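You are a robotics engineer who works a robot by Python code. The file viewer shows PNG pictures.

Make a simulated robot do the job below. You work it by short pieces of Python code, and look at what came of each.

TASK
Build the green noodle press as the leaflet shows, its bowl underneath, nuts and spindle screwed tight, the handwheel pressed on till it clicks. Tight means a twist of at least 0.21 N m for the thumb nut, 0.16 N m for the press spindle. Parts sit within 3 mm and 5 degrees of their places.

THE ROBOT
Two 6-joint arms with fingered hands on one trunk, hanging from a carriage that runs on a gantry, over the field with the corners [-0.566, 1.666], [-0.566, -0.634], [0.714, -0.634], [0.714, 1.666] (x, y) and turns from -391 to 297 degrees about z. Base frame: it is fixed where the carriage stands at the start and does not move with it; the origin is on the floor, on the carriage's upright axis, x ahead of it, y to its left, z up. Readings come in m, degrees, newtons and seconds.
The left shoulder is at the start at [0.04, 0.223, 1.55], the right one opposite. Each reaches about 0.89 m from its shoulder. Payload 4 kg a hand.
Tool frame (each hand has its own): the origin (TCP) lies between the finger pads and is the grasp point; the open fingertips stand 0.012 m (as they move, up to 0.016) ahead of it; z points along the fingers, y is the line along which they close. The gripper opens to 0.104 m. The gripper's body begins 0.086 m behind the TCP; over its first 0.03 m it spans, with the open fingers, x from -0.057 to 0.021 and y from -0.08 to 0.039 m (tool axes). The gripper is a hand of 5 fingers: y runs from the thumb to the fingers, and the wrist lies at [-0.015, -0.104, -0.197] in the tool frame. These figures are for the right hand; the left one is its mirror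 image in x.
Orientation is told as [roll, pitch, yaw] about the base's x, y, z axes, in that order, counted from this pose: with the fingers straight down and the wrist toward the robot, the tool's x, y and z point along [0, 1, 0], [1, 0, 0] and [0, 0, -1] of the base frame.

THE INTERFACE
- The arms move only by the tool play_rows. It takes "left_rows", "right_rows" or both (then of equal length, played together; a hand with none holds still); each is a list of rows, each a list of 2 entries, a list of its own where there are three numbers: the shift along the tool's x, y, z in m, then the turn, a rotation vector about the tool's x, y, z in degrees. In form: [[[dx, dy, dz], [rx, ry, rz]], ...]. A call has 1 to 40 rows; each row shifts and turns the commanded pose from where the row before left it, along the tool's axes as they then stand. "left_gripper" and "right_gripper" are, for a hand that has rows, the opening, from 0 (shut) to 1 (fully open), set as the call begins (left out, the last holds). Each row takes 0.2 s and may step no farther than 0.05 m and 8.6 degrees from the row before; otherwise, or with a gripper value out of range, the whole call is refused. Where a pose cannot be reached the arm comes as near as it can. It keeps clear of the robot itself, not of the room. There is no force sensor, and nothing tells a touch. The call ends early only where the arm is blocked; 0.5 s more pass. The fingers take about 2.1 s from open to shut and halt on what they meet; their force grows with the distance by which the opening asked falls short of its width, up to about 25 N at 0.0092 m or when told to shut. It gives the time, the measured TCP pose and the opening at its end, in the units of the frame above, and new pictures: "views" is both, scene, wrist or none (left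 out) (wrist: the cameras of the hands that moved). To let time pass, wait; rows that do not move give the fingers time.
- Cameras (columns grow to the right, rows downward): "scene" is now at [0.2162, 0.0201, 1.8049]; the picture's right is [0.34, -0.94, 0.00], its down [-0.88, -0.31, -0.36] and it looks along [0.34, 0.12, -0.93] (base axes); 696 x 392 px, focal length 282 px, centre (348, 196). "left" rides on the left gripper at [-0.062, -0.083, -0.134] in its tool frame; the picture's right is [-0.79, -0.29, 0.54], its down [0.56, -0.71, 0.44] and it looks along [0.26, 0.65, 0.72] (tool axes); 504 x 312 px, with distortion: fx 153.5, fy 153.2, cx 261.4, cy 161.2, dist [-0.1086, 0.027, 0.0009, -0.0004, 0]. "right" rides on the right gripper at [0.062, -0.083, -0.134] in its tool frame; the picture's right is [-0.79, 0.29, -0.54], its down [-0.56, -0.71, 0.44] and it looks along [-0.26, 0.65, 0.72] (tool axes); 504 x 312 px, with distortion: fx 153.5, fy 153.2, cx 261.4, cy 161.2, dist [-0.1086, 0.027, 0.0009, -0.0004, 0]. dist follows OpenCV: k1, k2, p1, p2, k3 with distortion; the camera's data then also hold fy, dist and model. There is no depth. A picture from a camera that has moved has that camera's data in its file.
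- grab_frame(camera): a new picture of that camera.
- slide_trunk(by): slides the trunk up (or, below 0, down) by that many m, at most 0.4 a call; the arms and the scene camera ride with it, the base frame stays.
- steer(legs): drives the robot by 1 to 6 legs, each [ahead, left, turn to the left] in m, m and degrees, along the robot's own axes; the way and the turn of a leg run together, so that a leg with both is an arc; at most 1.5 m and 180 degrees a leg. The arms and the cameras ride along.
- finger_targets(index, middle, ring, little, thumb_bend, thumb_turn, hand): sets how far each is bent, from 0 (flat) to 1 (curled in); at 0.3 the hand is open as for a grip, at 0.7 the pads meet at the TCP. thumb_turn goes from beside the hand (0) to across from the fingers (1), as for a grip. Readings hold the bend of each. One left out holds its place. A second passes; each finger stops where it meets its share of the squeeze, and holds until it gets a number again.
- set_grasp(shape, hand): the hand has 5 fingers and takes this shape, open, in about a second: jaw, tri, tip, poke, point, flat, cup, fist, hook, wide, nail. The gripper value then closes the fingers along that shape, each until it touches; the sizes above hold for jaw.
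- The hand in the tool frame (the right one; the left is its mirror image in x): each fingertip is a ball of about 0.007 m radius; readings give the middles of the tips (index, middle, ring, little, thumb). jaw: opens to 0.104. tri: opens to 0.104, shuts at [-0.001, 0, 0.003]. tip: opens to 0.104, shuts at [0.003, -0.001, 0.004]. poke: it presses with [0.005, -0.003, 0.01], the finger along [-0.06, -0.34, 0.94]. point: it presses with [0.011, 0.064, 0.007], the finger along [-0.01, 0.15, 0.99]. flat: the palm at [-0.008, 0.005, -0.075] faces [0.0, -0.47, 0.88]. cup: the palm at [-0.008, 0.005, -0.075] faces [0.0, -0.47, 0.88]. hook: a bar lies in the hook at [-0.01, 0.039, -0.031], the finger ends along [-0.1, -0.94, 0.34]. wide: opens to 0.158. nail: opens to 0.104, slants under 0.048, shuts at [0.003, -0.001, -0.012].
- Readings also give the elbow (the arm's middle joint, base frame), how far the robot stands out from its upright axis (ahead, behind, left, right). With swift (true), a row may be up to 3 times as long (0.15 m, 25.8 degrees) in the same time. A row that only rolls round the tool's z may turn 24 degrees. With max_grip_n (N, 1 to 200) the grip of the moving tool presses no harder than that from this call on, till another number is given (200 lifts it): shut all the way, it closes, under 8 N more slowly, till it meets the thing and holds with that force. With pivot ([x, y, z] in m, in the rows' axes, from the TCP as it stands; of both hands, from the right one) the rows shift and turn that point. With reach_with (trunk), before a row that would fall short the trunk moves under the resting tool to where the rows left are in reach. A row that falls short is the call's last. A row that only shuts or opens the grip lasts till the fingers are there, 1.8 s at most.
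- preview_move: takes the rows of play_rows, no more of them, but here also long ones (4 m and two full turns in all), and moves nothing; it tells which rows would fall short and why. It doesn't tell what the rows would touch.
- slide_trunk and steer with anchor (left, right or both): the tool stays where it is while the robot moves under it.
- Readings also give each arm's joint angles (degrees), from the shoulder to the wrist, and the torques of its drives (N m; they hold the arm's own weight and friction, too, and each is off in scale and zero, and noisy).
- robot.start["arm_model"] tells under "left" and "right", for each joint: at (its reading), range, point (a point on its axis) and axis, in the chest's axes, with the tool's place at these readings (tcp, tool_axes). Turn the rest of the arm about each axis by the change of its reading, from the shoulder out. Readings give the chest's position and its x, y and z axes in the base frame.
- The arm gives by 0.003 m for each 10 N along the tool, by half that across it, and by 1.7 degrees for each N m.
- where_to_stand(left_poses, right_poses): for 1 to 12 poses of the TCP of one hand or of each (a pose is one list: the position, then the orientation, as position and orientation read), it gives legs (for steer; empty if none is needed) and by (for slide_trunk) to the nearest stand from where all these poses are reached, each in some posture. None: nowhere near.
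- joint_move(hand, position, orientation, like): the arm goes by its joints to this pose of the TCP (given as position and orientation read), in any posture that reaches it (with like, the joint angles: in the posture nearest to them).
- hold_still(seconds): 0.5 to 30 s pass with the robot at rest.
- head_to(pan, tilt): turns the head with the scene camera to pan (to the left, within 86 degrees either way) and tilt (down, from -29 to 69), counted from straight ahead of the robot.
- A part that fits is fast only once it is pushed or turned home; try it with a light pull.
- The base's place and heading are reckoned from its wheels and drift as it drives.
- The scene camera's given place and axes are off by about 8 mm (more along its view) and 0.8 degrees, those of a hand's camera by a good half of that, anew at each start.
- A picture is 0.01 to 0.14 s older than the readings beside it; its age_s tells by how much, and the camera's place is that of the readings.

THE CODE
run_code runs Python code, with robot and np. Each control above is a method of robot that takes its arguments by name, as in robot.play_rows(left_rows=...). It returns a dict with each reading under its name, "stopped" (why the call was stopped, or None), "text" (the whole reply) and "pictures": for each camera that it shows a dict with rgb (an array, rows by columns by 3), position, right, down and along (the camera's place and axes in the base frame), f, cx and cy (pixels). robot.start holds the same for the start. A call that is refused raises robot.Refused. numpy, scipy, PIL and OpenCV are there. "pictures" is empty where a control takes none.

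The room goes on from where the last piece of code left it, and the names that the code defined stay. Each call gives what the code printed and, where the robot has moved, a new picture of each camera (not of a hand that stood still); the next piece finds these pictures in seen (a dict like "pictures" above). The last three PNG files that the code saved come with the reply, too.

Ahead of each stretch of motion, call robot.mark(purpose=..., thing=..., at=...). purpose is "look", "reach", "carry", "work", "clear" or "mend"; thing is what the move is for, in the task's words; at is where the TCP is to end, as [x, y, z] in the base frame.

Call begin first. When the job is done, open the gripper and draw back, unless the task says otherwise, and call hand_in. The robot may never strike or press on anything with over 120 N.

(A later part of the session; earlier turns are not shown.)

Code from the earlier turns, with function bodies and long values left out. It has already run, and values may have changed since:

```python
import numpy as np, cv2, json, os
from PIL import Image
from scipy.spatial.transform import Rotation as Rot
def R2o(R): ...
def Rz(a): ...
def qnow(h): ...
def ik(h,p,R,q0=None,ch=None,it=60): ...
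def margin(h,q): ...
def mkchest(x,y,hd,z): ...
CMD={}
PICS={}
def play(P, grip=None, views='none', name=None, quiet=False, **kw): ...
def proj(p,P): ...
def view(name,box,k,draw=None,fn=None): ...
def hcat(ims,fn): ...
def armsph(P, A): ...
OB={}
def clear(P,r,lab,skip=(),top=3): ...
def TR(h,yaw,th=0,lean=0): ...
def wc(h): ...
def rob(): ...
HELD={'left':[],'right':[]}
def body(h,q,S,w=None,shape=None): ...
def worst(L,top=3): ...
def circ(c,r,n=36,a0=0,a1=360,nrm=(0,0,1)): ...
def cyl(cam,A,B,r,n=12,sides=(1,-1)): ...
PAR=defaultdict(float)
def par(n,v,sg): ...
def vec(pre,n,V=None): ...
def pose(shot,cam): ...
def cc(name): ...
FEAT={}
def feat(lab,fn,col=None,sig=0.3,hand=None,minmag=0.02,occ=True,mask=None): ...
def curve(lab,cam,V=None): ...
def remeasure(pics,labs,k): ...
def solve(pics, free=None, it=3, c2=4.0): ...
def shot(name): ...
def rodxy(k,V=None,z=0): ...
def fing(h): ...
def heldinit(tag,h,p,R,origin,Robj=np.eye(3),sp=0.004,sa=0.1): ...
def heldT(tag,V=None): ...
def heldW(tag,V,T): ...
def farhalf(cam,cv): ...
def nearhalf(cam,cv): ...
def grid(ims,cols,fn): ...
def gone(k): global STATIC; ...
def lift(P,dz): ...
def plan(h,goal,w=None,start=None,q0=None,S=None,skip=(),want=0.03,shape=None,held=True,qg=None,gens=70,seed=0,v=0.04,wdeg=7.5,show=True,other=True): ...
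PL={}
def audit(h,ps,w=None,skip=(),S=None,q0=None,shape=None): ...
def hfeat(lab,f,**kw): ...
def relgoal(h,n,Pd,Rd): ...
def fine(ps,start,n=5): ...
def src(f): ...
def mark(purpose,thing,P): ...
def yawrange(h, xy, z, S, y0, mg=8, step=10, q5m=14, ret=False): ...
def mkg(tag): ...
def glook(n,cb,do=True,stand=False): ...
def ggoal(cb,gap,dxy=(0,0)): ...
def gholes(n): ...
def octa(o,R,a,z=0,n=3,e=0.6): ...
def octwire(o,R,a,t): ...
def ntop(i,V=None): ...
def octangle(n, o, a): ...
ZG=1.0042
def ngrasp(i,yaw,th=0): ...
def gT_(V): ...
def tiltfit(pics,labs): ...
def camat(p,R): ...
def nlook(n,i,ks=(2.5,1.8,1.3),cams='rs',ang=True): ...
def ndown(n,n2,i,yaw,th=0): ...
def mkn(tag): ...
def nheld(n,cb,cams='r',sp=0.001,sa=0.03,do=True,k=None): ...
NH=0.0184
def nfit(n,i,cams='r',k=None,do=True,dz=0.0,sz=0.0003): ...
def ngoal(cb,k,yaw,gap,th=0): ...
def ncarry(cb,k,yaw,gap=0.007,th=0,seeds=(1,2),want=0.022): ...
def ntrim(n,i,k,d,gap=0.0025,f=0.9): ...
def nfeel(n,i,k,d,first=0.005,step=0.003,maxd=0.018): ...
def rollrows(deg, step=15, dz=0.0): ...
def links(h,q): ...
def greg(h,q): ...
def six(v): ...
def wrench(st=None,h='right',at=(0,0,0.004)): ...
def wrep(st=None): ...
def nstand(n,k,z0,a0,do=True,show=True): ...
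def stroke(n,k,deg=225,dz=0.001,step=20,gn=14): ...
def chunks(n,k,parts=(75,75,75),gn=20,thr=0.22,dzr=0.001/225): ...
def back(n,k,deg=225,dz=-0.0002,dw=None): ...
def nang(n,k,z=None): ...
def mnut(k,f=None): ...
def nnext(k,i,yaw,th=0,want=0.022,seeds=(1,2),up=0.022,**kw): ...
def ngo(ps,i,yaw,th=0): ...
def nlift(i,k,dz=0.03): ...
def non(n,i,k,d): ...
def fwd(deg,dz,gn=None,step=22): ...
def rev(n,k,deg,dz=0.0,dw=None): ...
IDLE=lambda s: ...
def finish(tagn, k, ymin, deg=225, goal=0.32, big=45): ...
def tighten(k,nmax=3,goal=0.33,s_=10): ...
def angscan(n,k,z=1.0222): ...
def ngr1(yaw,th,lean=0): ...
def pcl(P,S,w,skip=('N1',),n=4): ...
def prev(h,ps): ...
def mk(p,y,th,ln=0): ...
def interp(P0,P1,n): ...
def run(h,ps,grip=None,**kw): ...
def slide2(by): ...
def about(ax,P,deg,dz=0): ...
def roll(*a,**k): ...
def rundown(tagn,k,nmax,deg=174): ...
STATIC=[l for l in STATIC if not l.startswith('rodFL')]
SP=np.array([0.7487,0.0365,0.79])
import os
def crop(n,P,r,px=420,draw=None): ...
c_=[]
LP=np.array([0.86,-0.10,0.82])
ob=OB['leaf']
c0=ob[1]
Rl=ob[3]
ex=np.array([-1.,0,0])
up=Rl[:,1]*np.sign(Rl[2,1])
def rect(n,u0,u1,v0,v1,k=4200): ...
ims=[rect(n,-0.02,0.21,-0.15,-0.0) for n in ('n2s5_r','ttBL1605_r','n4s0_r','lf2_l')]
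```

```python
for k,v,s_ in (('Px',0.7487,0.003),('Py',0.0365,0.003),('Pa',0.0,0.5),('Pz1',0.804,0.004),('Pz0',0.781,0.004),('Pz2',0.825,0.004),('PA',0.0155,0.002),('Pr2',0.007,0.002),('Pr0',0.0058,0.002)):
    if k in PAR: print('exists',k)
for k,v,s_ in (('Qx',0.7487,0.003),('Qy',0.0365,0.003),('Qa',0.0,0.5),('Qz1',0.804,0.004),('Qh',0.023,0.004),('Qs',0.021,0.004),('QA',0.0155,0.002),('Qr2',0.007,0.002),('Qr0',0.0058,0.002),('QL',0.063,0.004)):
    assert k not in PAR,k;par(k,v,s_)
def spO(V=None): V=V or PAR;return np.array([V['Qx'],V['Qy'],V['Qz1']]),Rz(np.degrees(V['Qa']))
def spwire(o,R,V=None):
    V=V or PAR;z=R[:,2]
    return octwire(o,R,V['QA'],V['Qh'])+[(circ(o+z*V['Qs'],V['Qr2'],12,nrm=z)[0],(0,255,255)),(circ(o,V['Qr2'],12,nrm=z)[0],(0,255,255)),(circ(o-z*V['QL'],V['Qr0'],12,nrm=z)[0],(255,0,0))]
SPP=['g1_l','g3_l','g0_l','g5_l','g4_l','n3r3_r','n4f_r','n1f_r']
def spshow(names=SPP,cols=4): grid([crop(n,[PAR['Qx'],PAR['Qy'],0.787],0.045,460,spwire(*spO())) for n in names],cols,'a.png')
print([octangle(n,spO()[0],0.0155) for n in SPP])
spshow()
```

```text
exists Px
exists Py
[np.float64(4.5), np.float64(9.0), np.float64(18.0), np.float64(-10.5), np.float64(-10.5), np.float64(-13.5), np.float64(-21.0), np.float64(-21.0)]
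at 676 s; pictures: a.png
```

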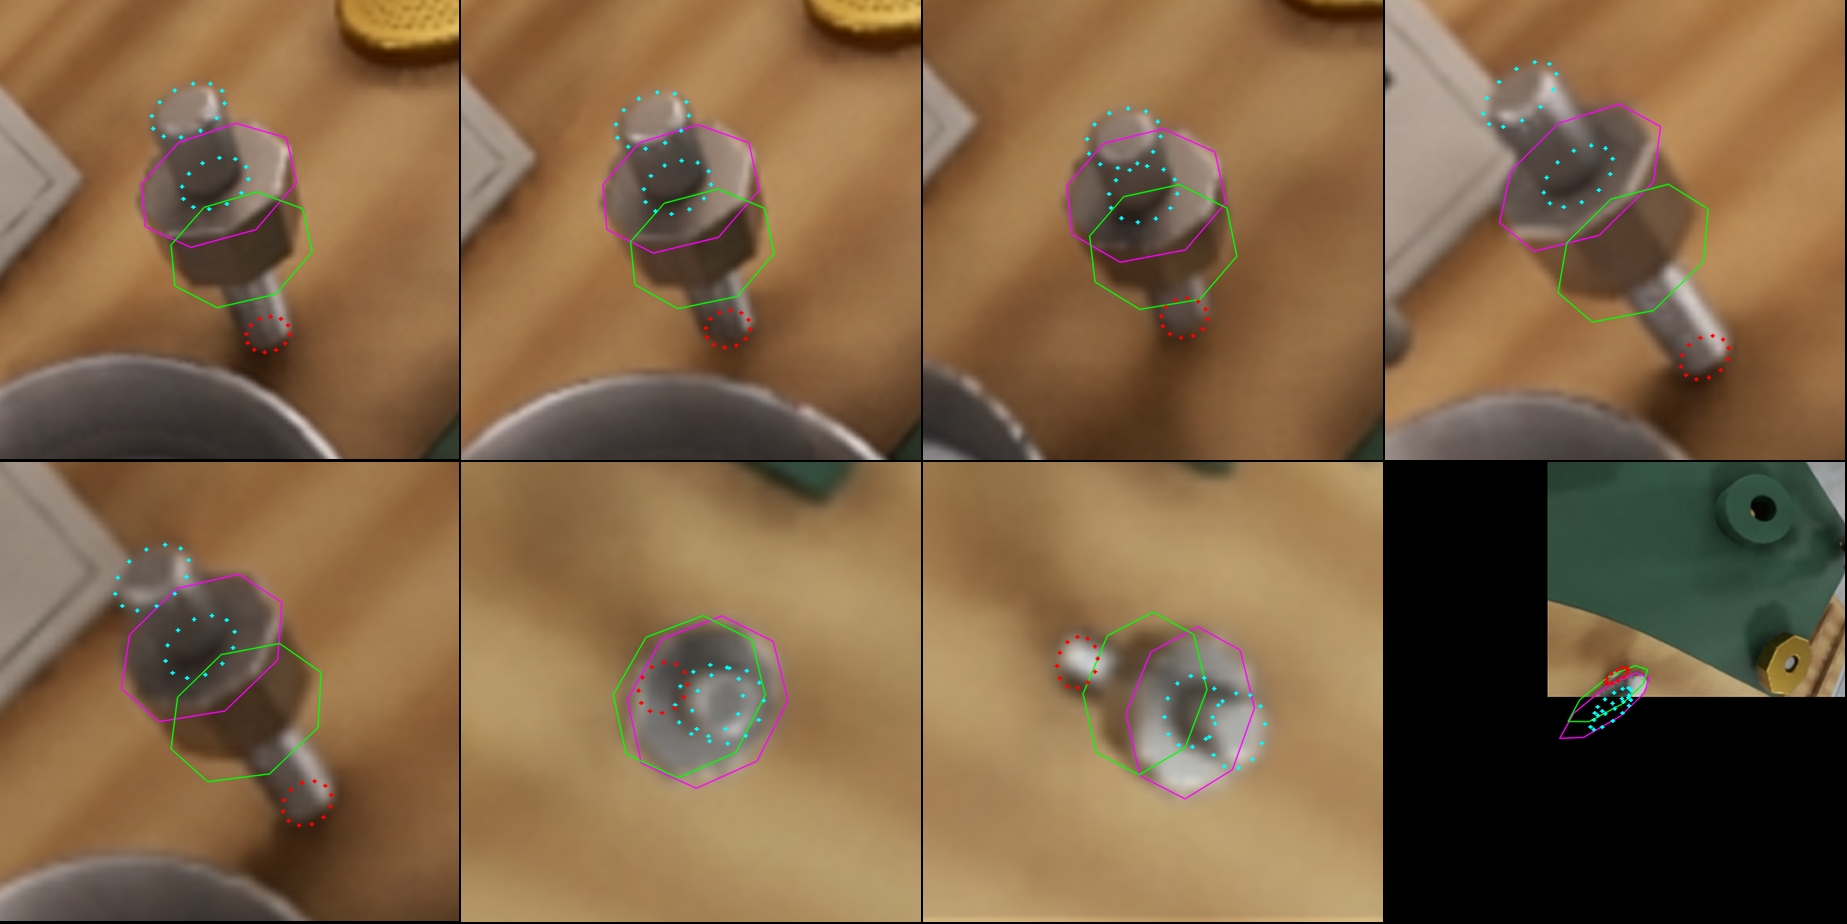

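```python
PAR.update(Qz1=0.806,Qh=0.019,Qs=0.018,Qr2=0.006,QA=0.015,Qa=np.radians(-20),QL=0.065)
def mksp(tag,get,ff):
    ff(tag+'.t',lambda V,c,*a:octa(*get(V,*a),V['QA']),col=None,minmag=0.012,sig=0.5,mask=farhalf)
    ff(tag+'.b',lambda V,c,*a:octa(*get(V,*a),V['QA'],-V['Qh']),col=None,minmag=0.012,sig=0.5,mask=nearhalf)
    def st(V,c,*a):
        o,R=get(V,*a);return circ(o+R[:,2]*V['Qs'],V['Qr2'],14,nrm=R[:,2])
    ff(tag+'.s',st,col=None,minmag=0.012,sig=0.5,mask=farhalf)
    def sc(V,c,*a):
        o,R=get(V,*a);return cyl(c,o+R[:,2]*0.003,o+R[:,2]*(V['Qs']-0.002),V['Qr2'],5)
    ff(tag+'.c',sc,col=None,minmag=0.012,sig=0.5)
    def tc(V,c,*a):
        o,R=get(V,*a);return cyl(c,o-R[:,2]*(V['QL']-0.017),o-R[:,2]*(V['QL']-0.002),V['Qr0'],6)
    ff(tag+'.d',tc,col=None,minmag=0.012,sig=0.4)
    def te(V,c,*a):
        o,R=get(V,*a);return circ(o-R[:,2]*V['QL'],V['Qr0'],14,nrm=R[:,2])
    ff(tag+'.e',te,col=None,minmag=0.012,sig=0.5,mask=nearhalf)
    return [tag+'.'+x for x in 'tbscde']
SPL=mksp('spindle+spindle2',lambda V:spO(V),feat)
P5=['g1_l','g3_l','g0_l','g5_l','g4_l','g7_l']
for n in P5+['n3r3_r','n4f_r','n4r3_r','n3r5_r']: PICS[n]['obs']={'table':OB['table']}
for ks in (2.0,1.6,1.2,1.0):
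    remeasure(P5,SPL,ks);remeasure(['n3r3_r','n4f_r','n4r3_r','n3r5_r'],SPL[:1],ks)
    solve(P5+['n3r3_r','n4f_r','n4r3_r','n3r5_r'],lambda k:k[0]=='Q',it=3)
print({k:round(PAR[k],4) for k in PAR if k[0]=='Q'},np.degrees(PAR['Qa']))
spshow(['g1_l','g3_l','g0_l','g5_l','g4_l','n3r3_r','n4f_r','n4r3_r'])
```

```text
{'Qx': np.float64(0.7487), 'Qy': np.float64(0.0359), 'Qa': np.float64(-0.3226), 'Qz1': np.float64(0.8067), 'Qh': np.float64(0.0213), 'Qs': np.float64(0.0174), 'QA': np.float64(0.0144), 'Qr2': np.float64(0.0067), 'Qr0': np.float64(0.0067), 'QL': np.float64(0.0616)} -18.481887650634512
at 676 s; pictures: a.png
```

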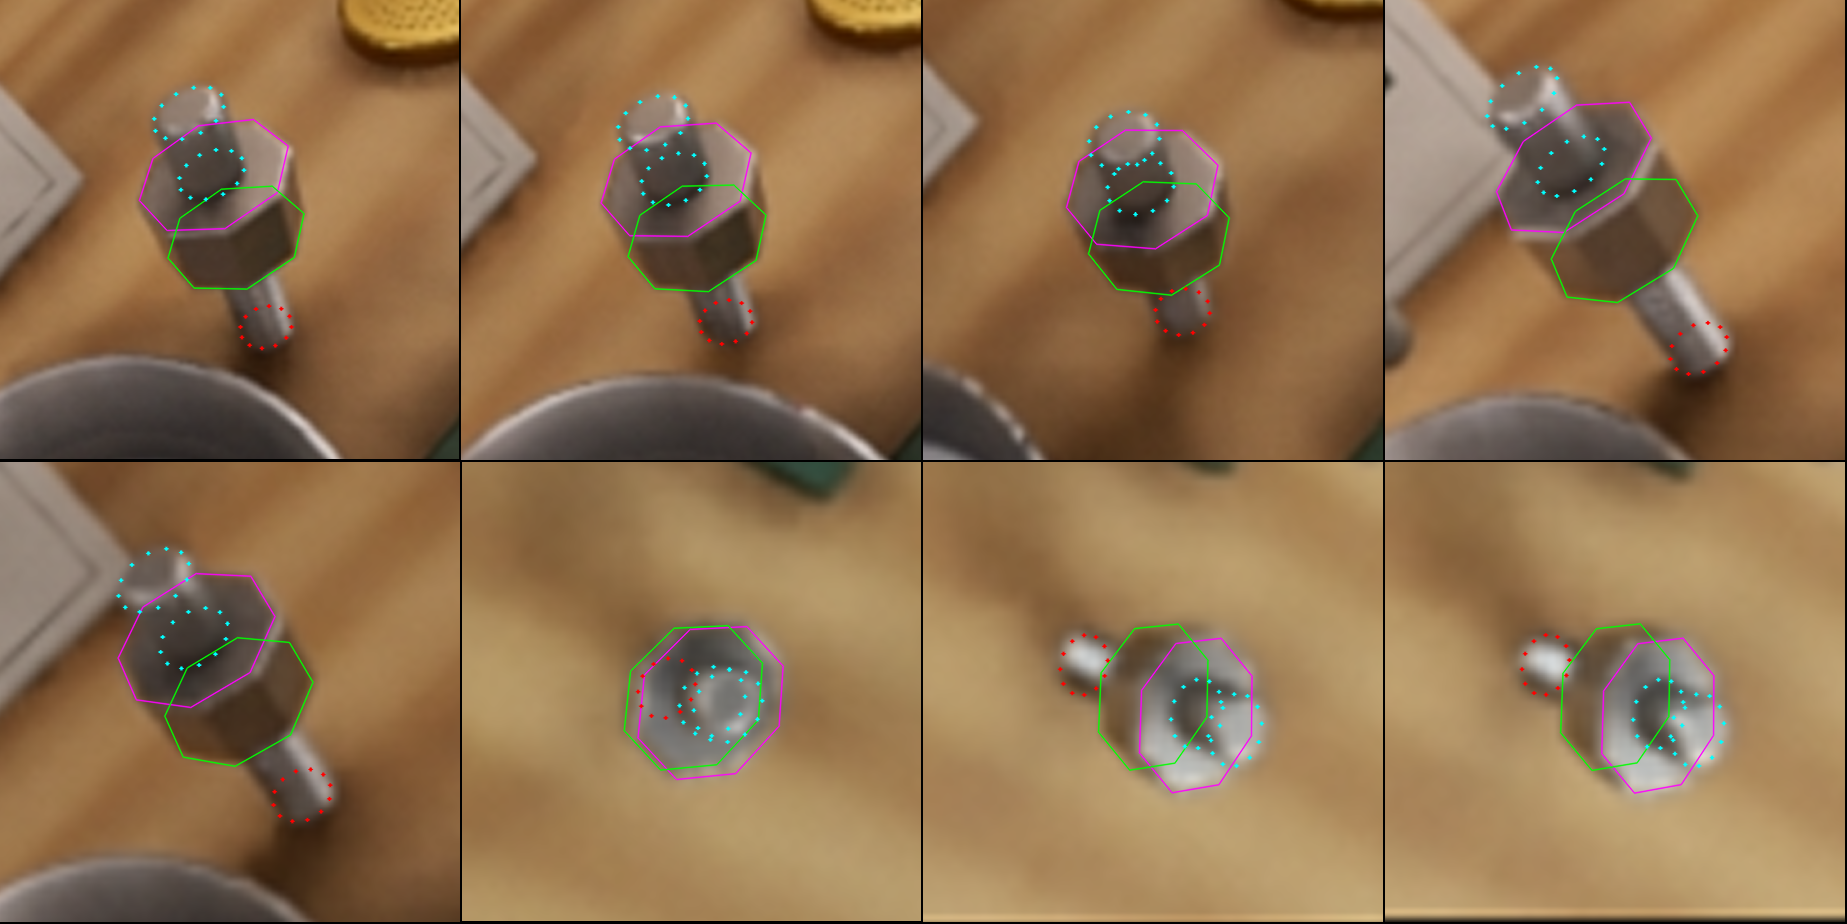

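```python
PAR['QL']=0.0645;PAR['Qz1']=0.8062
OB['spindle']=('c',PAR['Qx'],PAR['Qy'],0.0156,0.785,0.8065);OB['spindle2']=('c',PAR['Qx'],PAR['Qy'],0.007,0.741,0.8245)
def sgrasp(yaw,th=0,ln=0,dep=0.0085):
    R=TR('right',yaw,th,ln);c=spO()[0]-[0,0,dep];return c-R@np.array([-0.001,0.0005,0.0037]),R
S0=rob().copy()
for zc in (1.36,1.40,1.44):
    for yaw in (11,26,41,56,71):
        S=S0.copy();S[3]=zc;P=sgrasp(yaw)
        q,e=ik('right',*P,np.array([10,20,70,0,-45,0.]),mkchest(*S))
        print(zc,yaw,q.round(0),round(e,3),round(margin('right',q)),clear(*body('right',q,S,0.045,'tri'),('spindle','spindle2'),3))
```

```text
1.36 11 [ 16.  29.  67.  51. -55. -41.] 0.0 46 [(-0.0179, 'nutBR', 'fore'), (-0.0072, 'rodBR', 'fore'), (-0.0071, 'gtop', 'fore')]
1.36 26 [ 22.  30.  58.  60. -63. -62.] 0.0 47 [(-0.0033, 'nutBR', 'fore'), (0.0059, 'rodBR', 'fore'), (0.01, 'gtop', 'fore')]
1.36 41 [ 32.  29.  43.  62. -71. -83.] 0.0 41 [(0.0087, 'nutBR', 'fore'), (0.0152, 'rodBR', 'fore'), (0.0223, 'splate', 'f0')]
1.36 56 [  54.   27.    5.   56.  -73. -113.] 0.014 3 [(-0.0019, 'splate', 'd0'), (0.0109, 'YSBL', 'f0'), (0.0131, 'SBL', 'd0')]
1.36 71 [  45.   26.   24.   53.  -87. -115.] 0.042 22 [(-0.0162, 'YSBL', 'f0'), (-0.0118, 'splate', 'd0'), (-0.0108, 'SBL', 'd0')]
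1.4 11 [ 20.  26.  55.  53. -50. -50.] 0.0 44 [(-0.005, 'nutBR', 'fore'), (0.0005, 'rodBR', 'fore'), (0.0059, 'gtop', 'fore')]
1.4 26 [ 28.  27.  42.  61. -58. -73.] 0.0 40 [(0.0152, 'nutBR', 'fore'), (0.0221, 'rodBR', 'fore'), (0.0303, 'gtop', 'fore')]
1.4 41 [  50.   26.    5.   62.  -62. -105.] 0.014 3 [(0.0108, 'splate', 'f0'), (0.0211, 'YSBL', 'f0'), (0.0267, 'SBL', 'd0')]
1.4 56 [  46.   26.   15.   58.  -74. -110.] 0.045 13 [(-0.0097, 'splate', 'd0'), (-0.0081, 'YSBL', 'f0'), (-0.0042, 'SBL', 'd0')]
1.4 71 [  47.   24.   15.   52.  -83. -121.] 0.068 13 [(-0.0184, 'YSBL', 'f1'), (-0.0124, 'rodBL', 'f1'), (-0.0118, 'splate', 'd1')]
1.44 11 [ 28.  24.  36.  59. -45. -64.] 0.0 34 [(0.0201, 'nutBR', 'fore'), (0.0209, 'gtop', 'fore'), (0.0248, 'rodBR', 'fore')]
1.44 26 [ 29.  25.  36.  63. -55. -78.] 0.016 34 [(0.0219, 'splate', 'f0'), (0.0241, 'gtop', 'cam'), (0.0258, 'YSBL', 'palm')]
1.44 41 [  47.   25.    5.   63.  -60. -107.] 0.04 3 [(-0.0043, 'splate', 'd0'), (-0.0031, 'YSBL', 'f0'), (0.0029, 'rodBL', 'f0')]
1.44 56 [  46.   24.   10.   58.  -71. -114.] 0.07 8 [(-0.014, 'YSBL', 'palm'), (-0.0113, 'splate', 't0'), (-0.008, 'rodBL', 'palm')]
1.44 71 [  44.   23.   16.   53.  -81. -122.] 0.092 14 [(-0.0217, 'YSBL', 'palm'), (-0.0157, 'rodBL', 'palm'), (-0.0087, 'splate', 't1')]
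at 676 s; pictures: none, as the robot has not moved
```

```python
for zc in (1.40,1.41,1.42,1.43):
    for yaw in (16,20,24,28):
        S=S0.copy();S[3]=zc;P=sgrasp(yaw)
        q,e=ik('right',*P,np.array([10,20,70,0,-45,0.]),mkchest(*S))
        print(zc,yaw,q.round(0),round(e,3),round(margin('right',q)),clear(*body('right',q,S,0.045,'tri'),('spindle','spindle2'),2))
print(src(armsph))
```

```text
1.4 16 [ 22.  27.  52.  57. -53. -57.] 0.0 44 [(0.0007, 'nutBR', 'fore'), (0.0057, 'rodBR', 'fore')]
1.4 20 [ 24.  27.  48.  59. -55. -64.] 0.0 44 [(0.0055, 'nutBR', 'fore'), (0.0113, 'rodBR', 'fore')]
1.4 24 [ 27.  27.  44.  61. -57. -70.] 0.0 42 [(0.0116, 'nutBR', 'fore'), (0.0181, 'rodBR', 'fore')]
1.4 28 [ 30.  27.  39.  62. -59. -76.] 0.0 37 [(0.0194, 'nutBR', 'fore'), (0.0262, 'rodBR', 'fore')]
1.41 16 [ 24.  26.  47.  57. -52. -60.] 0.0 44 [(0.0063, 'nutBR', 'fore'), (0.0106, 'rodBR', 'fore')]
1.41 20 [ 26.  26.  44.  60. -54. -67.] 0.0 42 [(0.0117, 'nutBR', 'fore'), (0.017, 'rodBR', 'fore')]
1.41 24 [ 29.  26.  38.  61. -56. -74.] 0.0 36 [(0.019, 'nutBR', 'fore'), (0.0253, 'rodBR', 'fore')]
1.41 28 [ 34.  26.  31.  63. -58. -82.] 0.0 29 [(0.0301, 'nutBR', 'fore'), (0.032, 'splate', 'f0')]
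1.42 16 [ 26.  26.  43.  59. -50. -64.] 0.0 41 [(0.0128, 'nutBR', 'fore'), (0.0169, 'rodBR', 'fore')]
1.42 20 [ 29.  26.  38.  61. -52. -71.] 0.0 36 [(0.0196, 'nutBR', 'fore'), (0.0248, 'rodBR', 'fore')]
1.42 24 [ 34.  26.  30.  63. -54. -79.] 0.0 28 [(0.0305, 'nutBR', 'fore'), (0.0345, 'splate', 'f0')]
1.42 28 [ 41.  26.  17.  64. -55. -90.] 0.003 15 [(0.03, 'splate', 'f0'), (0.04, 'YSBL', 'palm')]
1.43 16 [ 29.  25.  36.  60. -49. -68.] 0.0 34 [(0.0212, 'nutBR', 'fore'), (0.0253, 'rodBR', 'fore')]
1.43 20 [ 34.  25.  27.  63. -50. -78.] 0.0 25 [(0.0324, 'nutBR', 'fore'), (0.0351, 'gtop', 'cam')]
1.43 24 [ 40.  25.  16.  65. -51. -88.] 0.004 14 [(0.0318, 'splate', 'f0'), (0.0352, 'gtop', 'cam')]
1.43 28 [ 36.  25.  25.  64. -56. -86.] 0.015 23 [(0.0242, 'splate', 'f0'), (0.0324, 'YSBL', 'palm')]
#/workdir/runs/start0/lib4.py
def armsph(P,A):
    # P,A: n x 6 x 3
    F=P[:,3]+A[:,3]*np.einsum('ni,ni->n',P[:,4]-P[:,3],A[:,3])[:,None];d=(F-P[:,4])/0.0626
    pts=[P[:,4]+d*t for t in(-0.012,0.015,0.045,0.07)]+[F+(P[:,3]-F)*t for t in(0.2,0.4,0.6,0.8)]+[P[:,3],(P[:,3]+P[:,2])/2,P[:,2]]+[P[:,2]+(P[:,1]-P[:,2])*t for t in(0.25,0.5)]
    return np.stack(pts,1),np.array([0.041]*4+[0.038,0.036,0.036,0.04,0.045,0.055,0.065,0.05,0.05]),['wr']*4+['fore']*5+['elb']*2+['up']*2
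at 676 s; pictures: none, as the robot has not moved
```

```python
YS_=21;gS=sgrasp(YS_);DZ=rob()[3]-1.42;HELD['right']=[]
G1=lift(gS,0.05+DZ)
A=lift(wc('right'),0.024);c_=[]
for sd in (1,2,3):
    ps=plan('right',G1,w=0.048,start=A,want=0.028,gens=80,seed=sd,v=0.045,wdeg=8);c_.append((len(ps)+PL['right']['lack']*500,ps))
ps=[lift(wc('right'),0.01),A]+min(c_,key=lambda c:c[0])[1];qe=audit('right',fine(ps,wc('right'),3)[4:],w=0.048)
for p,R in ps: print(p.round(3),R2o(R).round(0))
def slidecl(q,by,w,skip=(),n=7):
    L=[]
    for dz in np.linspace(0,by,n):
        S=rob().copy();S[3]+=dz;L.append(clear(*body('right',q,S,w,'tri'),skip,2))
    return worst(L)
print(slidecl(qe,-DZ,0.048),DZ);print(prev('right',ps)['text'][:200])
```

```text
right plan rows 7 len 0.22 (direct 0.19) minclear 0.018 lack 0.000 margin 18 q5 -59 q [ 21.  29.  58.  58. -59. -57.]
right plan rows 8 len 0.22 (direct 0.19) minclear 0.018 lack 0.001 margin 18 q5 -59 q [ 21.  29.  58.  58. -59. -57.]
right plan rows 8 len 0.22 (direct 0.19) minclear 0.018 lack 0.001 margin 18 q5 -59 q [ 21.  29.  58.  58. -59. -57.]
right rows 23 err 0.0000 margin 18 jump 6 q5 -59 [ 21.  29.  58.  58. -59. -57.] [(0.015, 'nutFL', 't4'), (0.0247, 'rodFL', 't4'), (0.026, 'gtop', 't1')]
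[0.735 0.216 1.031] [  0.   0. -20.]
[0.735 0.216 1.045] [  0.   0. -20.]
[0.731 0.195 1.051] [ -1.   0. -16.]
[0.731 0.157 1.062] [-2.  1. -9.]
[0.737 0.121 1.062] [-1.  3. -1.]
[0.744 0.084 1.048] [0. 4. 6.]
[0.748 0.055 1.024] [ 1.  3. 13.]
[0.749 0.04  0.996] [ 1.  1. 19.]
[0.748 0.037 0.984] [ 0.  0. 21.]
[(0.0078, 'gtop', 'cam'), (0.0268, 'spindle2', 't1'), (0.0374, 'nutBR', 'cam')] 0.13280000000000003
every row is in reach
right fingertips at the last pose, as now bent (base frame): [[0.76, 0.05, 0.981], [0.765, 0.034, 0.982], [0.751, 0.01, 1.05], [0.755, -0.006, 1.056], [0.73, 0.028, 0.983]]
at 676 s; pictures: scene
```

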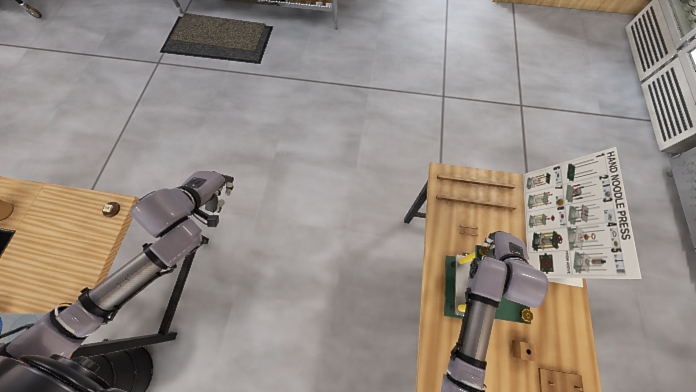

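```python
YS_=26.5;gS=sgrasp(YS_);DZ=rob()[3]-1.41
G1=lift(gS,0.05+DZ);c_=[]
for sd in (1,2,3):
    ps=plan('right',G1,w=0.048,start=A,want=0.028,gens=80,seed=sd,v=0.04,wdeg=8);c_.append((len(ps)+PL['right']['lack']*500,ps))
ps=[lift(wc('right'),0.01),A]+min(c_,key=lambda c:c[0])[1];qe=audit('right',fine(ps,wc('right'),3)[4:],w=0.048)
cl=slidecl(qe,-DZ,0.048);print(cl,DZ)
assert cl[0][0]>0.015
mark('clear','thumb nut',ps[1])
play({'right':[CMD['right']]},0.048/0.104);fing('right')
mark('reach','press spindle',gS);run('right',ps)
cl=slidecl(qnow('right'),-DZ,0.048);print(cl,rob())
```

```text
right plan rows 8 len 0.21 (direct 0.19) minclear 0.018 lack 0.001 margin 18 q5 -63 q [ 22.  30.  57.  60. -63. -63.]
right plan rows 8 len 0.21 (direct 0.19) minclear 0.018 lack 0.001 margin 18 q5 -63 q [ 22.  30.  57.  60. -63. -63.]
right plan rows 8 len 0.21 (direct 0.19) minclear 0.018 lack 0.001 margin 18 q5 -63 q [ 22.  30.  57.  60. -63. -63.]
right rows 26 err 0.0000 margin 18 jump 5 q5 -63 [ 22.  30.  57.  60. -63. -63.] [(0.015, 'nutFL', 't4'), (0.0247, 'rodFL', 't4'), (0.026, 'gtop', 't1')]
[(0.0182, 'gtop', 'cam'), (0.0268, 'spindle2', 't1'), (0.0385, 'nutBL', 'palm')] 0.14280000000000004
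right t 678.4 p [0.7318 0.217  1.0219] o [  0.1  -0.2 -19.9] w 0.0477 | off mm [-3.2  0.6  0.8] deg [ 0.03 -0.22  0.08]
right w 0.0477 bend [0.51, 0.51, 0.95, 0.96, 0.5, 1.0] tips [[7.9, 31.6, 4.6], [-10.0, 30.9, 3.8], [-0.9, -32.4, 3.7]]
right t 680.8 p [0.7471 0.037  0.995 ] o [ 0.1 -0.2 26. ] w 0.0477 | off mm [-0.9 -0.4  0.8] deg [ 0.18 -0.14 -0.53]
[(0.0161, 'gtop', 'cam'), (0.0278, 'spindle2', 't1'), (0.0372, 'nutBL', 'palm')] [  0.3201   0.591  -11.       1.5528]
at 681 s; pictures: scene, right
```

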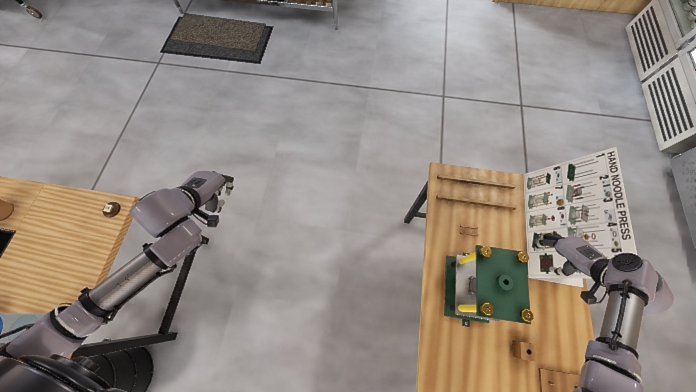

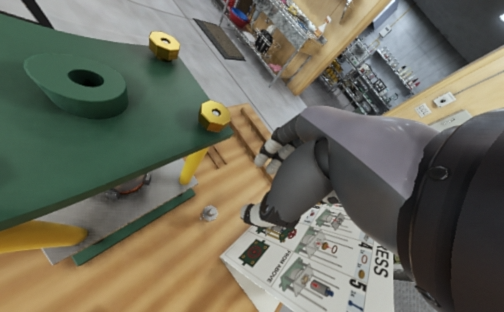

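```python
slide2(-DZ)
def slook(n,ks=(2.5,1.8,1.3),r=0.04):
    shot(n);x=n+'_r'
    for k in ks:
        PICS[x]['obs']=None;remeasure([x],STATIC,k);PICS[x]['obs']={'table':OB['table']};remeasure([x],SPL,k);PICS[x]['obs']=None
        B=solve([x],lambda k_:k_.startswith('j:%s:'%n),it=3)
    print({b[1]:len(b[2]) for b in B},'jit',(vec('j:%s:right:'%n,6)[:3]*1000).round(1))
    Pm,Rm=pose(n,'right');t=Rm.T@(spO()[0]-Pm);print('collar top in tool',(t*1000).round(1),R2o(Rm).round(1))
    Image.fromarray(crop(x,spO()[0]-[0,0,0.015],r,800,spwire(*spO()))).save('a.png');return t
t=slook('sp1')
```

```text
left t 683.1 p [0.7495 0.9396 0.9622] o [ 2.5  0.1 -1.4] w 0.0148 | off mm [0. 0. 0.] deg [0. 0. 0.]
right t 683.1 p [0.7459 0.0357 0.853 ] o [-0.1 -0.1 26.5] w 0.0477 | off mm [0. 0. 0.] deg [0. 0. 0.]
chest [0.3207, 0.5902, 1.4098]
{'splate.L': 7, 'YSFL.c': 8, 'YSBL.c': 14, 'spindle+spindle2.t': 9, 'spindle+spindle2.b': 11, 'spindle+spindle2.s': 6, 'spindle+spindle2.c': 10, 'spindle+spindle2.d': 9, 'spindle+spindle2.e': 5} jit [-0.4  0.9  0.7]
collar top in tool [-0.6  2.8 47.9] [-0.1 -0.1 26.3]
at 683 s; pictures: scene, right, left, a.png
```

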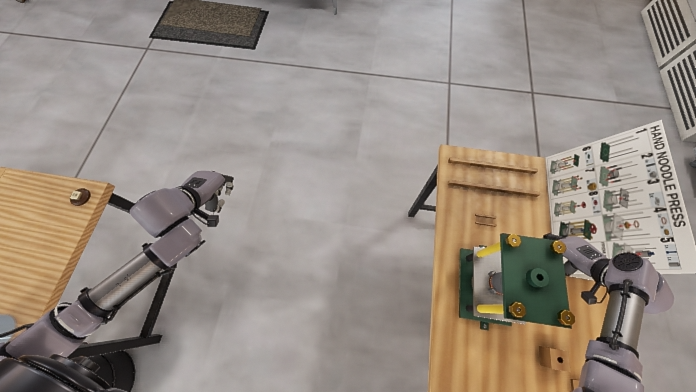

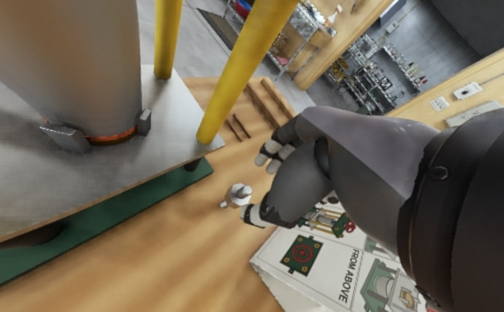

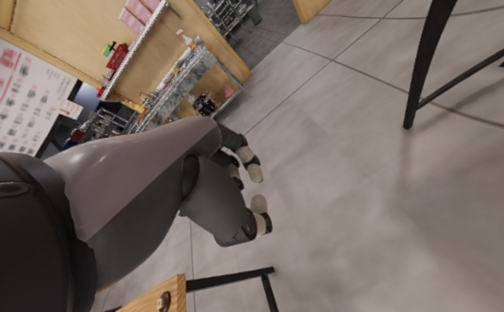

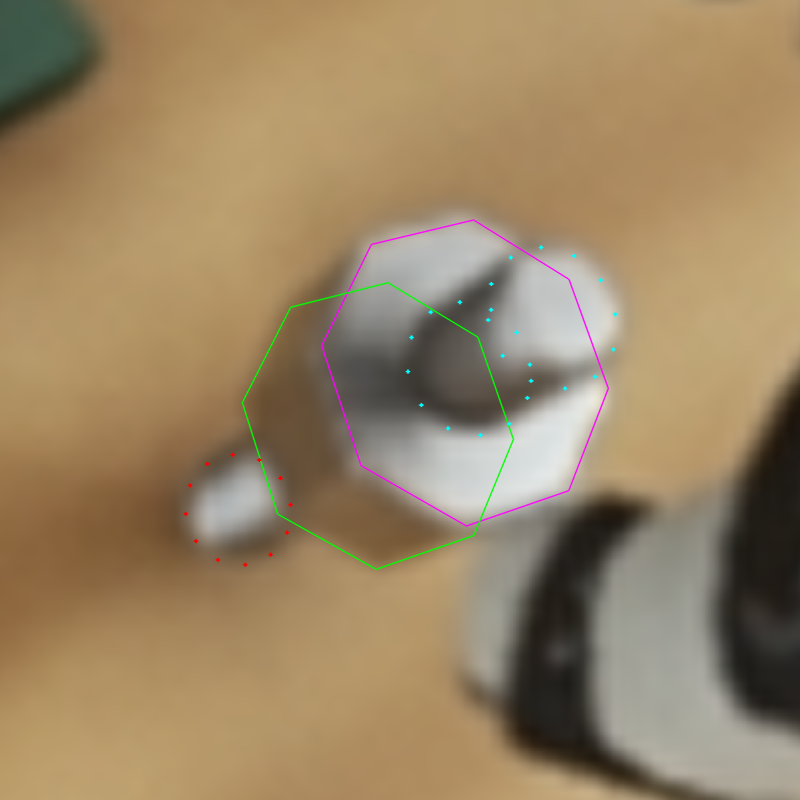

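```python
g=relgoal('right','sp1',*gS);print(g[0],gS[0])
pc,Rc=wc('right');ps=[(pc+(g[0]-pc)*[u,u,v_],g[1]) for u,v_ in((0.3,0.15),(0.7,0.42),(1,0.68),(1,0.87),(1,0.96),(1,1))]
audit('right',ps,w=0.048,skip=('spindle','spindle2'))
run('right',ps);print(rob(),qnow('right'));wrep()
t=slook('sp2')
```

```text
[0.7477 0.0363 0.8003] [0.7478 0.0366 0.8014]
right rows 6 err 0.0000 margin 31 jump 6 q5 -57 [ 32.  26.  33.  63. -57. -79.] [(0.0202, 'gtop', 'cam'), (0.0251, 'nutBR', 'fore'), (0.0316, 'rodBR', 'fore')]
right t 684.7 p [0.7481 0.0366 0.7988] o [-0.1 -0.2 26.5] w 0.0477 | off mm [ 0.2 -0.5 -1.5] deg [ 0.01 -0.23 -0.15]
[  0.3201   0.591  -11.       1.4098] [ 32.3  26.2  33.5  62.5 -56.8 -78.7]
hand exerts F [ 0.3 -0.9 -1.5] M [0.02 0.   0.  ] | sd [0.8 0.8 1.2] 0.09
{'splate.L': 7, 'YSBL.c': 6, 'spindle+spindle2.t': 6, 'spindle+spindle2.b': 8, 'spindle+spindle2.s': 3, 'spindle+spindle2.c': 5, 'spindle+spindle2.d': 12, 'spindle+spindle2.e': 5} jit [-1.   0.7  2.4]
collar top in tool [-0.9  0.6 -4.1] [-0.1 -0.2 26.4]
at 685 s; pictures: scene, right, a.png
```

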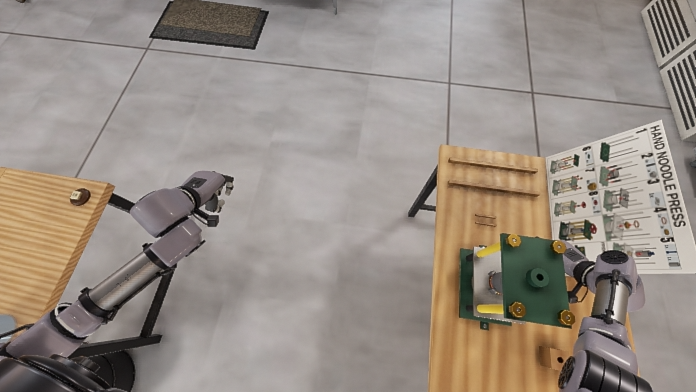

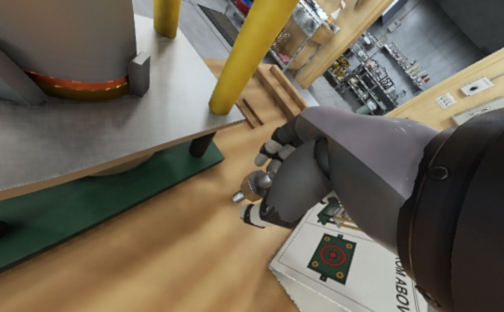

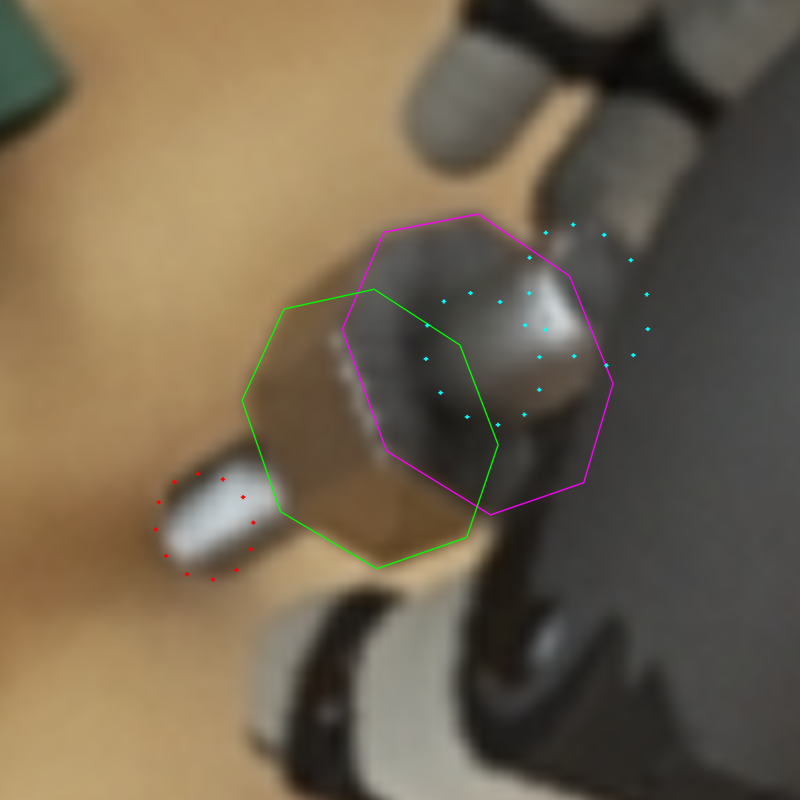

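```python
play({'right':[CMD['right']]},0.017/0.104,max_grip_n=22);fing('right')
shot('sp3')
Pm,Rm=pose('sp2','right');heldinit('SP@sp2','right',Pm,Rm,*spO());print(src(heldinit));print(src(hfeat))
Image.fromarray(crop('sp3_r',spO()[0]-[0,0,0.015],0.04,800,spwire(*heldW('SP@sp2',PAR,pose('sp3','right'))))).save('a.png')
```

```text
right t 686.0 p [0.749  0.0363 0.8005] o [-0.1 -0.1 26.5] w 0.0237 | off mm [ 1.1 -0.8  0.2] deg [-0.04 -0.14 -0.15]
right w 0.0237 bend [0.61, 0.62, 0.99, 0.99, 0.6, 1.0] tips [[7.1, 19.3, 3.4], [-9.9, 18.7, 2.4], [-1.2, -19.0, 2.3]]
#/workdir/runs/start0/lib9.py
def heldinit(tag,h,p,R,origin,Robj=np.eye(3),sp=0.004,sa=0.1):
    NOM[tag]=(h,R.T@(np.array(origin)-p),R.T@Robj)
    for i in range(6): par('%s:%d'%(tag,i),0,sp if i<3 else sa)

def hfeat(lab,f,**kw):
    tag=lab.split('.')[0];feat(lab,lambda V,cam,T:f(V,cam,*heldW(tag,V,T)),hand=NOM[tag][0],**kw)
at 686 s; pictures: scene, right, a.png
```

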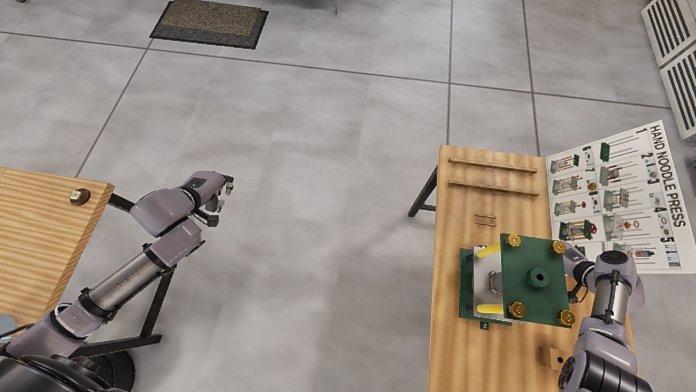

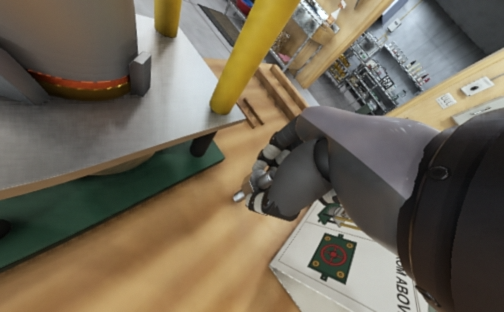

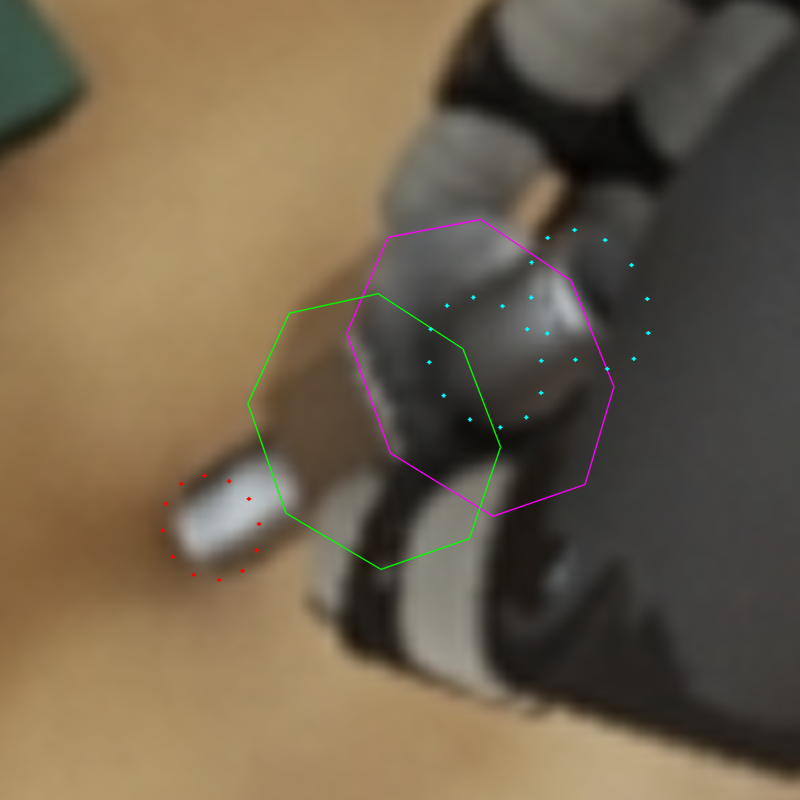

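```python
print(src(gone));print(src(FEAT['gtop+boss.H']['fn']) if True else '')
for k in ('spindle','spindle2'): OB.pop(k)
t_,Ro=heldT('SP@sp2');HELD['right']=[(t_-Ro[:,2]*0.010,0.016)]+[(t_-Ro[:,2]*d_,0.007) for d_ in (0.03,0.044,0.058)]
cvH=curve('gtop+boss.H',cc('sp3_r'));BOSS=cvH[0].mean(0);print(BOSS,np.linalg.norm(cvH[0]-BOSS,axis=1).mean())
mark('carry','press spindle',(BOSS+[0,0,0.065],TR('right',90)))
pc,Rc=wc('right')
run('right',[(pc+[0,-0.001*u/0.05,u],Rc) for u in (0.005,0.016,0.032,0.046,0.052)]);fing('right')
cl=slidecl(qnow('right'),1.553-rob()[3],0.024);print(cl);assert cl[0][0]>0.012
slide2(1.553-rob()[3])
```

```text
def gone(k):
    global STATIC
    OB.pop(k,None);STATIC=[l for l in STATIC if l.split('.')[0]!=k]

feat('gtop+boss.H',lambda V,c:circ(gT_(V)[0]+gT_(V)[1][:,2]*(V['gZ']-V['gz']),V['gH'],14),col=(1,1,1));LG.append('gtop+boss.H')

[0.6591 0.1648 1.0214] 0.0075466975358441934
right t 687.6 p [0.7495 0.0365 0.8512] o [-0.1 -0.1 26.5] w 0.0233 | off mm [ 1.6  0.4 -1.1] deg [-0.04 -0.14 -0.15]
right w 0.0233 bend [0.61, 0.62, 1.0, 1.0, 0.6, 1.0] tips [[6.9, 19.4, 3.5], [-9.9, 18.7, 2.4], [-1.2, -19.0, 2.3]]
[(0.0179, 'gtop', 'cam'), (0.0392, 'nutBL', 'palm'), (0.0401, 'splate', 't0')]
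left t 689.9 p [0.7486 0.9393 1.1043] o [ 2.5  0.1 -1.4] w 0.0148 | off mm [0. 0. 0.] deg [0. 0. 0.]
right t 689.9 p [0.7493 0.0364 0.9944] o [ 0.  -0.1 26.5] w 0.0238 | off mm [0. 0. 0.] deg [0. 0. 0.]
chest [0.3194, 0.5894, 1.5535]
at 690 s; pictures: scene, right, left
```

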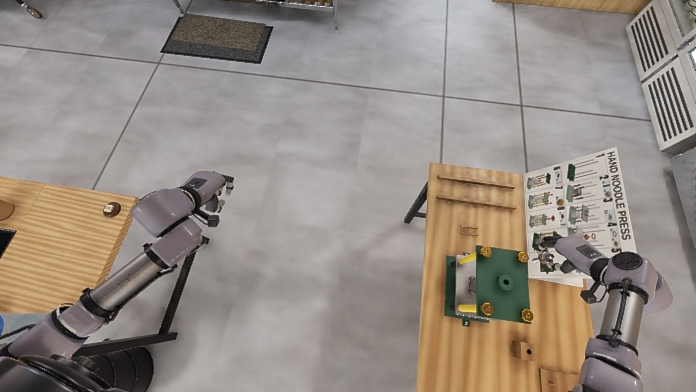

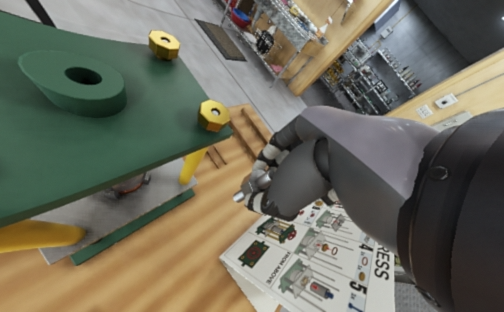

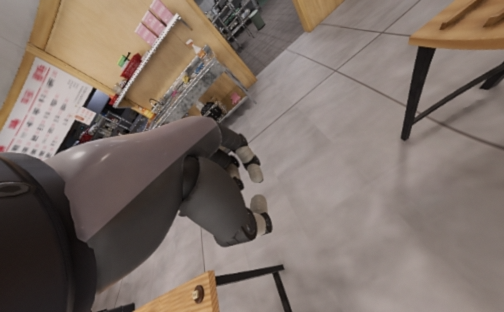

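```python
SRC={'tag':'SP@sp2'}
def sfit(n,cams='r',do=True,sz=0.0004,sa=0.025,src_=None,boss=True,r=0.042):
    t0,Ro=heldT(src_ or SRC['tag'])
    if do: shot(n)
    p,R=pose(n,'right');tag='SP@'+n;heldinit(tag,'right',p,R,p+R@t0,R@Ro,sp=0.0012,sa=sa);par(tag+':2',0,sz);par(tag+':5',0,0.1)
    L=mksp(tag,lambda V,o,R:(o,R),hfeat);pics=[n+'_'+c_ for c_ in cams];o,Rn=heldW(tag,PAR,(p,R))
    ob=dict(OB,sh1=('c',o[0],o[1],0.017,o[2]-0.022,o[2]+0.018),sh2=('c',o[0],o[1],0.008,max(o[2]-0.066,BOSS[2]),o[2]))
    for ks in (2.0,1.5,1.2):
        for x in pics:
            PICS[x]['obs']=ob;remeasure([x],STATIC,ks);PICS[x]['obs']={'boss':OB['boss'],'gtop':OB['gtop'],'c':('c',o[0],o[1],0.0135,o[2]-0.020,o[2]-0.001)}
            remeasure([x],[l for l in L if l[-1] in 'de'],ks);PICS[x]['obs']={'table':OB['table']}
            if x[-1]=='r': remeasure([x],[l for l in L if l[-1] in 'tb'],ks)
            PICS[x]['obs']=ob
        B=solve(pics,lambda k_:k_.startswith((tag+':','j:'+n+':')),it=3)
    o,R=heldW(tag,PAR,pose(n,'right'));ims=[]
    for c_ in 'rs': ims.append(crop(n+'_'+c_,o-[0,0,0.033],r,850,spwire(o,R)+([(circ(BOSS,0.0075,14)[0],(255,255,0)),(circ(BOSS,0.019,20)[0],(255,255,0))] if boss else [])))
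    hcat(ims,'a.png');print({b[0][-1]+b[1][-6:]:len(b[2]) for b in B})
    print('in tool',(heldT(tag)[0]*1000).round(1),'axis in tool',np.degrees(-heldT(tag)[1][:2,2]).round(1),'axis',np.degrees(R[:2,2]).round(1),'jit',(vec('j:%s:right:'%n,6)[:3]*1000).round(1))
    d=o-R[:,2]*PAR['QL']-BOSS;print('tip-boss',(d*1000).round(1),'collar-boss',((o-BOSS)*1000).round(1));return (tag,n),d
cb,d=sfit('sp4')
def sgoal(cb,yaw,gap):
    t,Ro=heldT(cb[0]);R=TR('right',yaw);a=R@Ro[:,2];ax=np.cross(a,[0,0,1]);R=Rot.from_rotvec(ax*0.7).as_matrix()@R
    return BOSS+[0,0,gap]-R@(t-Ro[:,2]*PAR['QL']),R
for z in (1.09,1.04):
    q=np.array([10,20,70,0,-45,0.]);out=[]
    for y in (60,75,90,100,None,0,-30,-60,-75,-90,-105,-120,-135):
        if y is None: q=np.array([10,20,70,0,-45,0.]);continue
        q,e=ik('right',np.r_[BOSS[:2],z],TR('right',y),q,mkchest(*rob()));print(z,y,q.round(0),round(e,3),round(margin('right',q)))
```

```text
{'rYSBL.c': 11, 'rYSBR.c': 7, 'rgtop.L': 8, 'rboss.H': 14, 'r@sp4.d': 9, 'r@sp4.e': 6, 'r@sp4.t': 6, 'r@sp4.b': 6}
in tool [-0.7  1.2 -4.1] axis in tool [-0.8  0.5] axis [-1.   0.3] jit [-0.3  0.6 -0.7]
tip-boss [  92.1 -129.6  -87.7] collar-boss [  90.9 -129.3  -23.2]
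1.09 60 [  1.  38. 104.  71. -83. -61.] 0.0 32
1.09 75 [  7.  35.  98.  72. -95. -75.] 0.0 20
1.09 90 [  12.   31.   93.   70. -107.  -88.] 0.0 8
1.09 100 [  15.   28.   90.   66. -115.  -97.] 0.0 0
1.09 0 [-14.  28. 118.  26. -65.   2.] 0.0 26
1.09 -30 [-11.  13. 117.  -3. -72.  25.] 0.0 27
1.09 -60 [ -6.   1. 111. -26. -80.  48.] 0.0 19
1.09 -75 [ -2.  -2. 106. -35. -86.  60.] 0.0 16
1.09 -90 [  2.  -4. 101. -40. -94.  73.] 0.0 14
1.09 -105 [   6.   -4.   96.  -42. -102.   86.] 0.0 13
1.09 -120 [  10.   -3.   90.  -41. -110.   99.] 0.0 5
1.09 -135 [  15.   -2.   85.  -37. -115.  112.] 0.021 0
1.04 60 [  1.  32.  96.  67. -82. -68.] 0.0 33
1.04 75 [  7.  30.  90.  67. -93. -82.] 0.0 22
1.04 90 [  13.   27.   85.   63. -104.  -96.] 0.0 11
1.04 100 [  16.   24.   81.   59. -111. -106.] 0.0 4
1.04 0 [-13.  23. 110.  25. -59.  -4.] 0.0 34
1.04 -30 [-12.  11. 109.  -5. -62.  25.] 0.0 28
1.04 -60 [ -7.   1. 103. -27. -72.  53.] 0.0 19
1.04 -75 [ -4.  -1.  98. -35. -78.  66.] 0.0 16
1.04 -90 [  0.  -3.  94. -39. -86.  79.] 0.0 14
1.04 -105 [  5.  -4.  88. -41. -95.  91.] 0.0 14
1.04 -120 [   9.   -3.   83.  -39. -103.  104.] 0.0 12
1.04 -135 [  14.   -2.   78.  -34. -111.  118.] 0.0 4
at 690 s; pictures: a.png
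```

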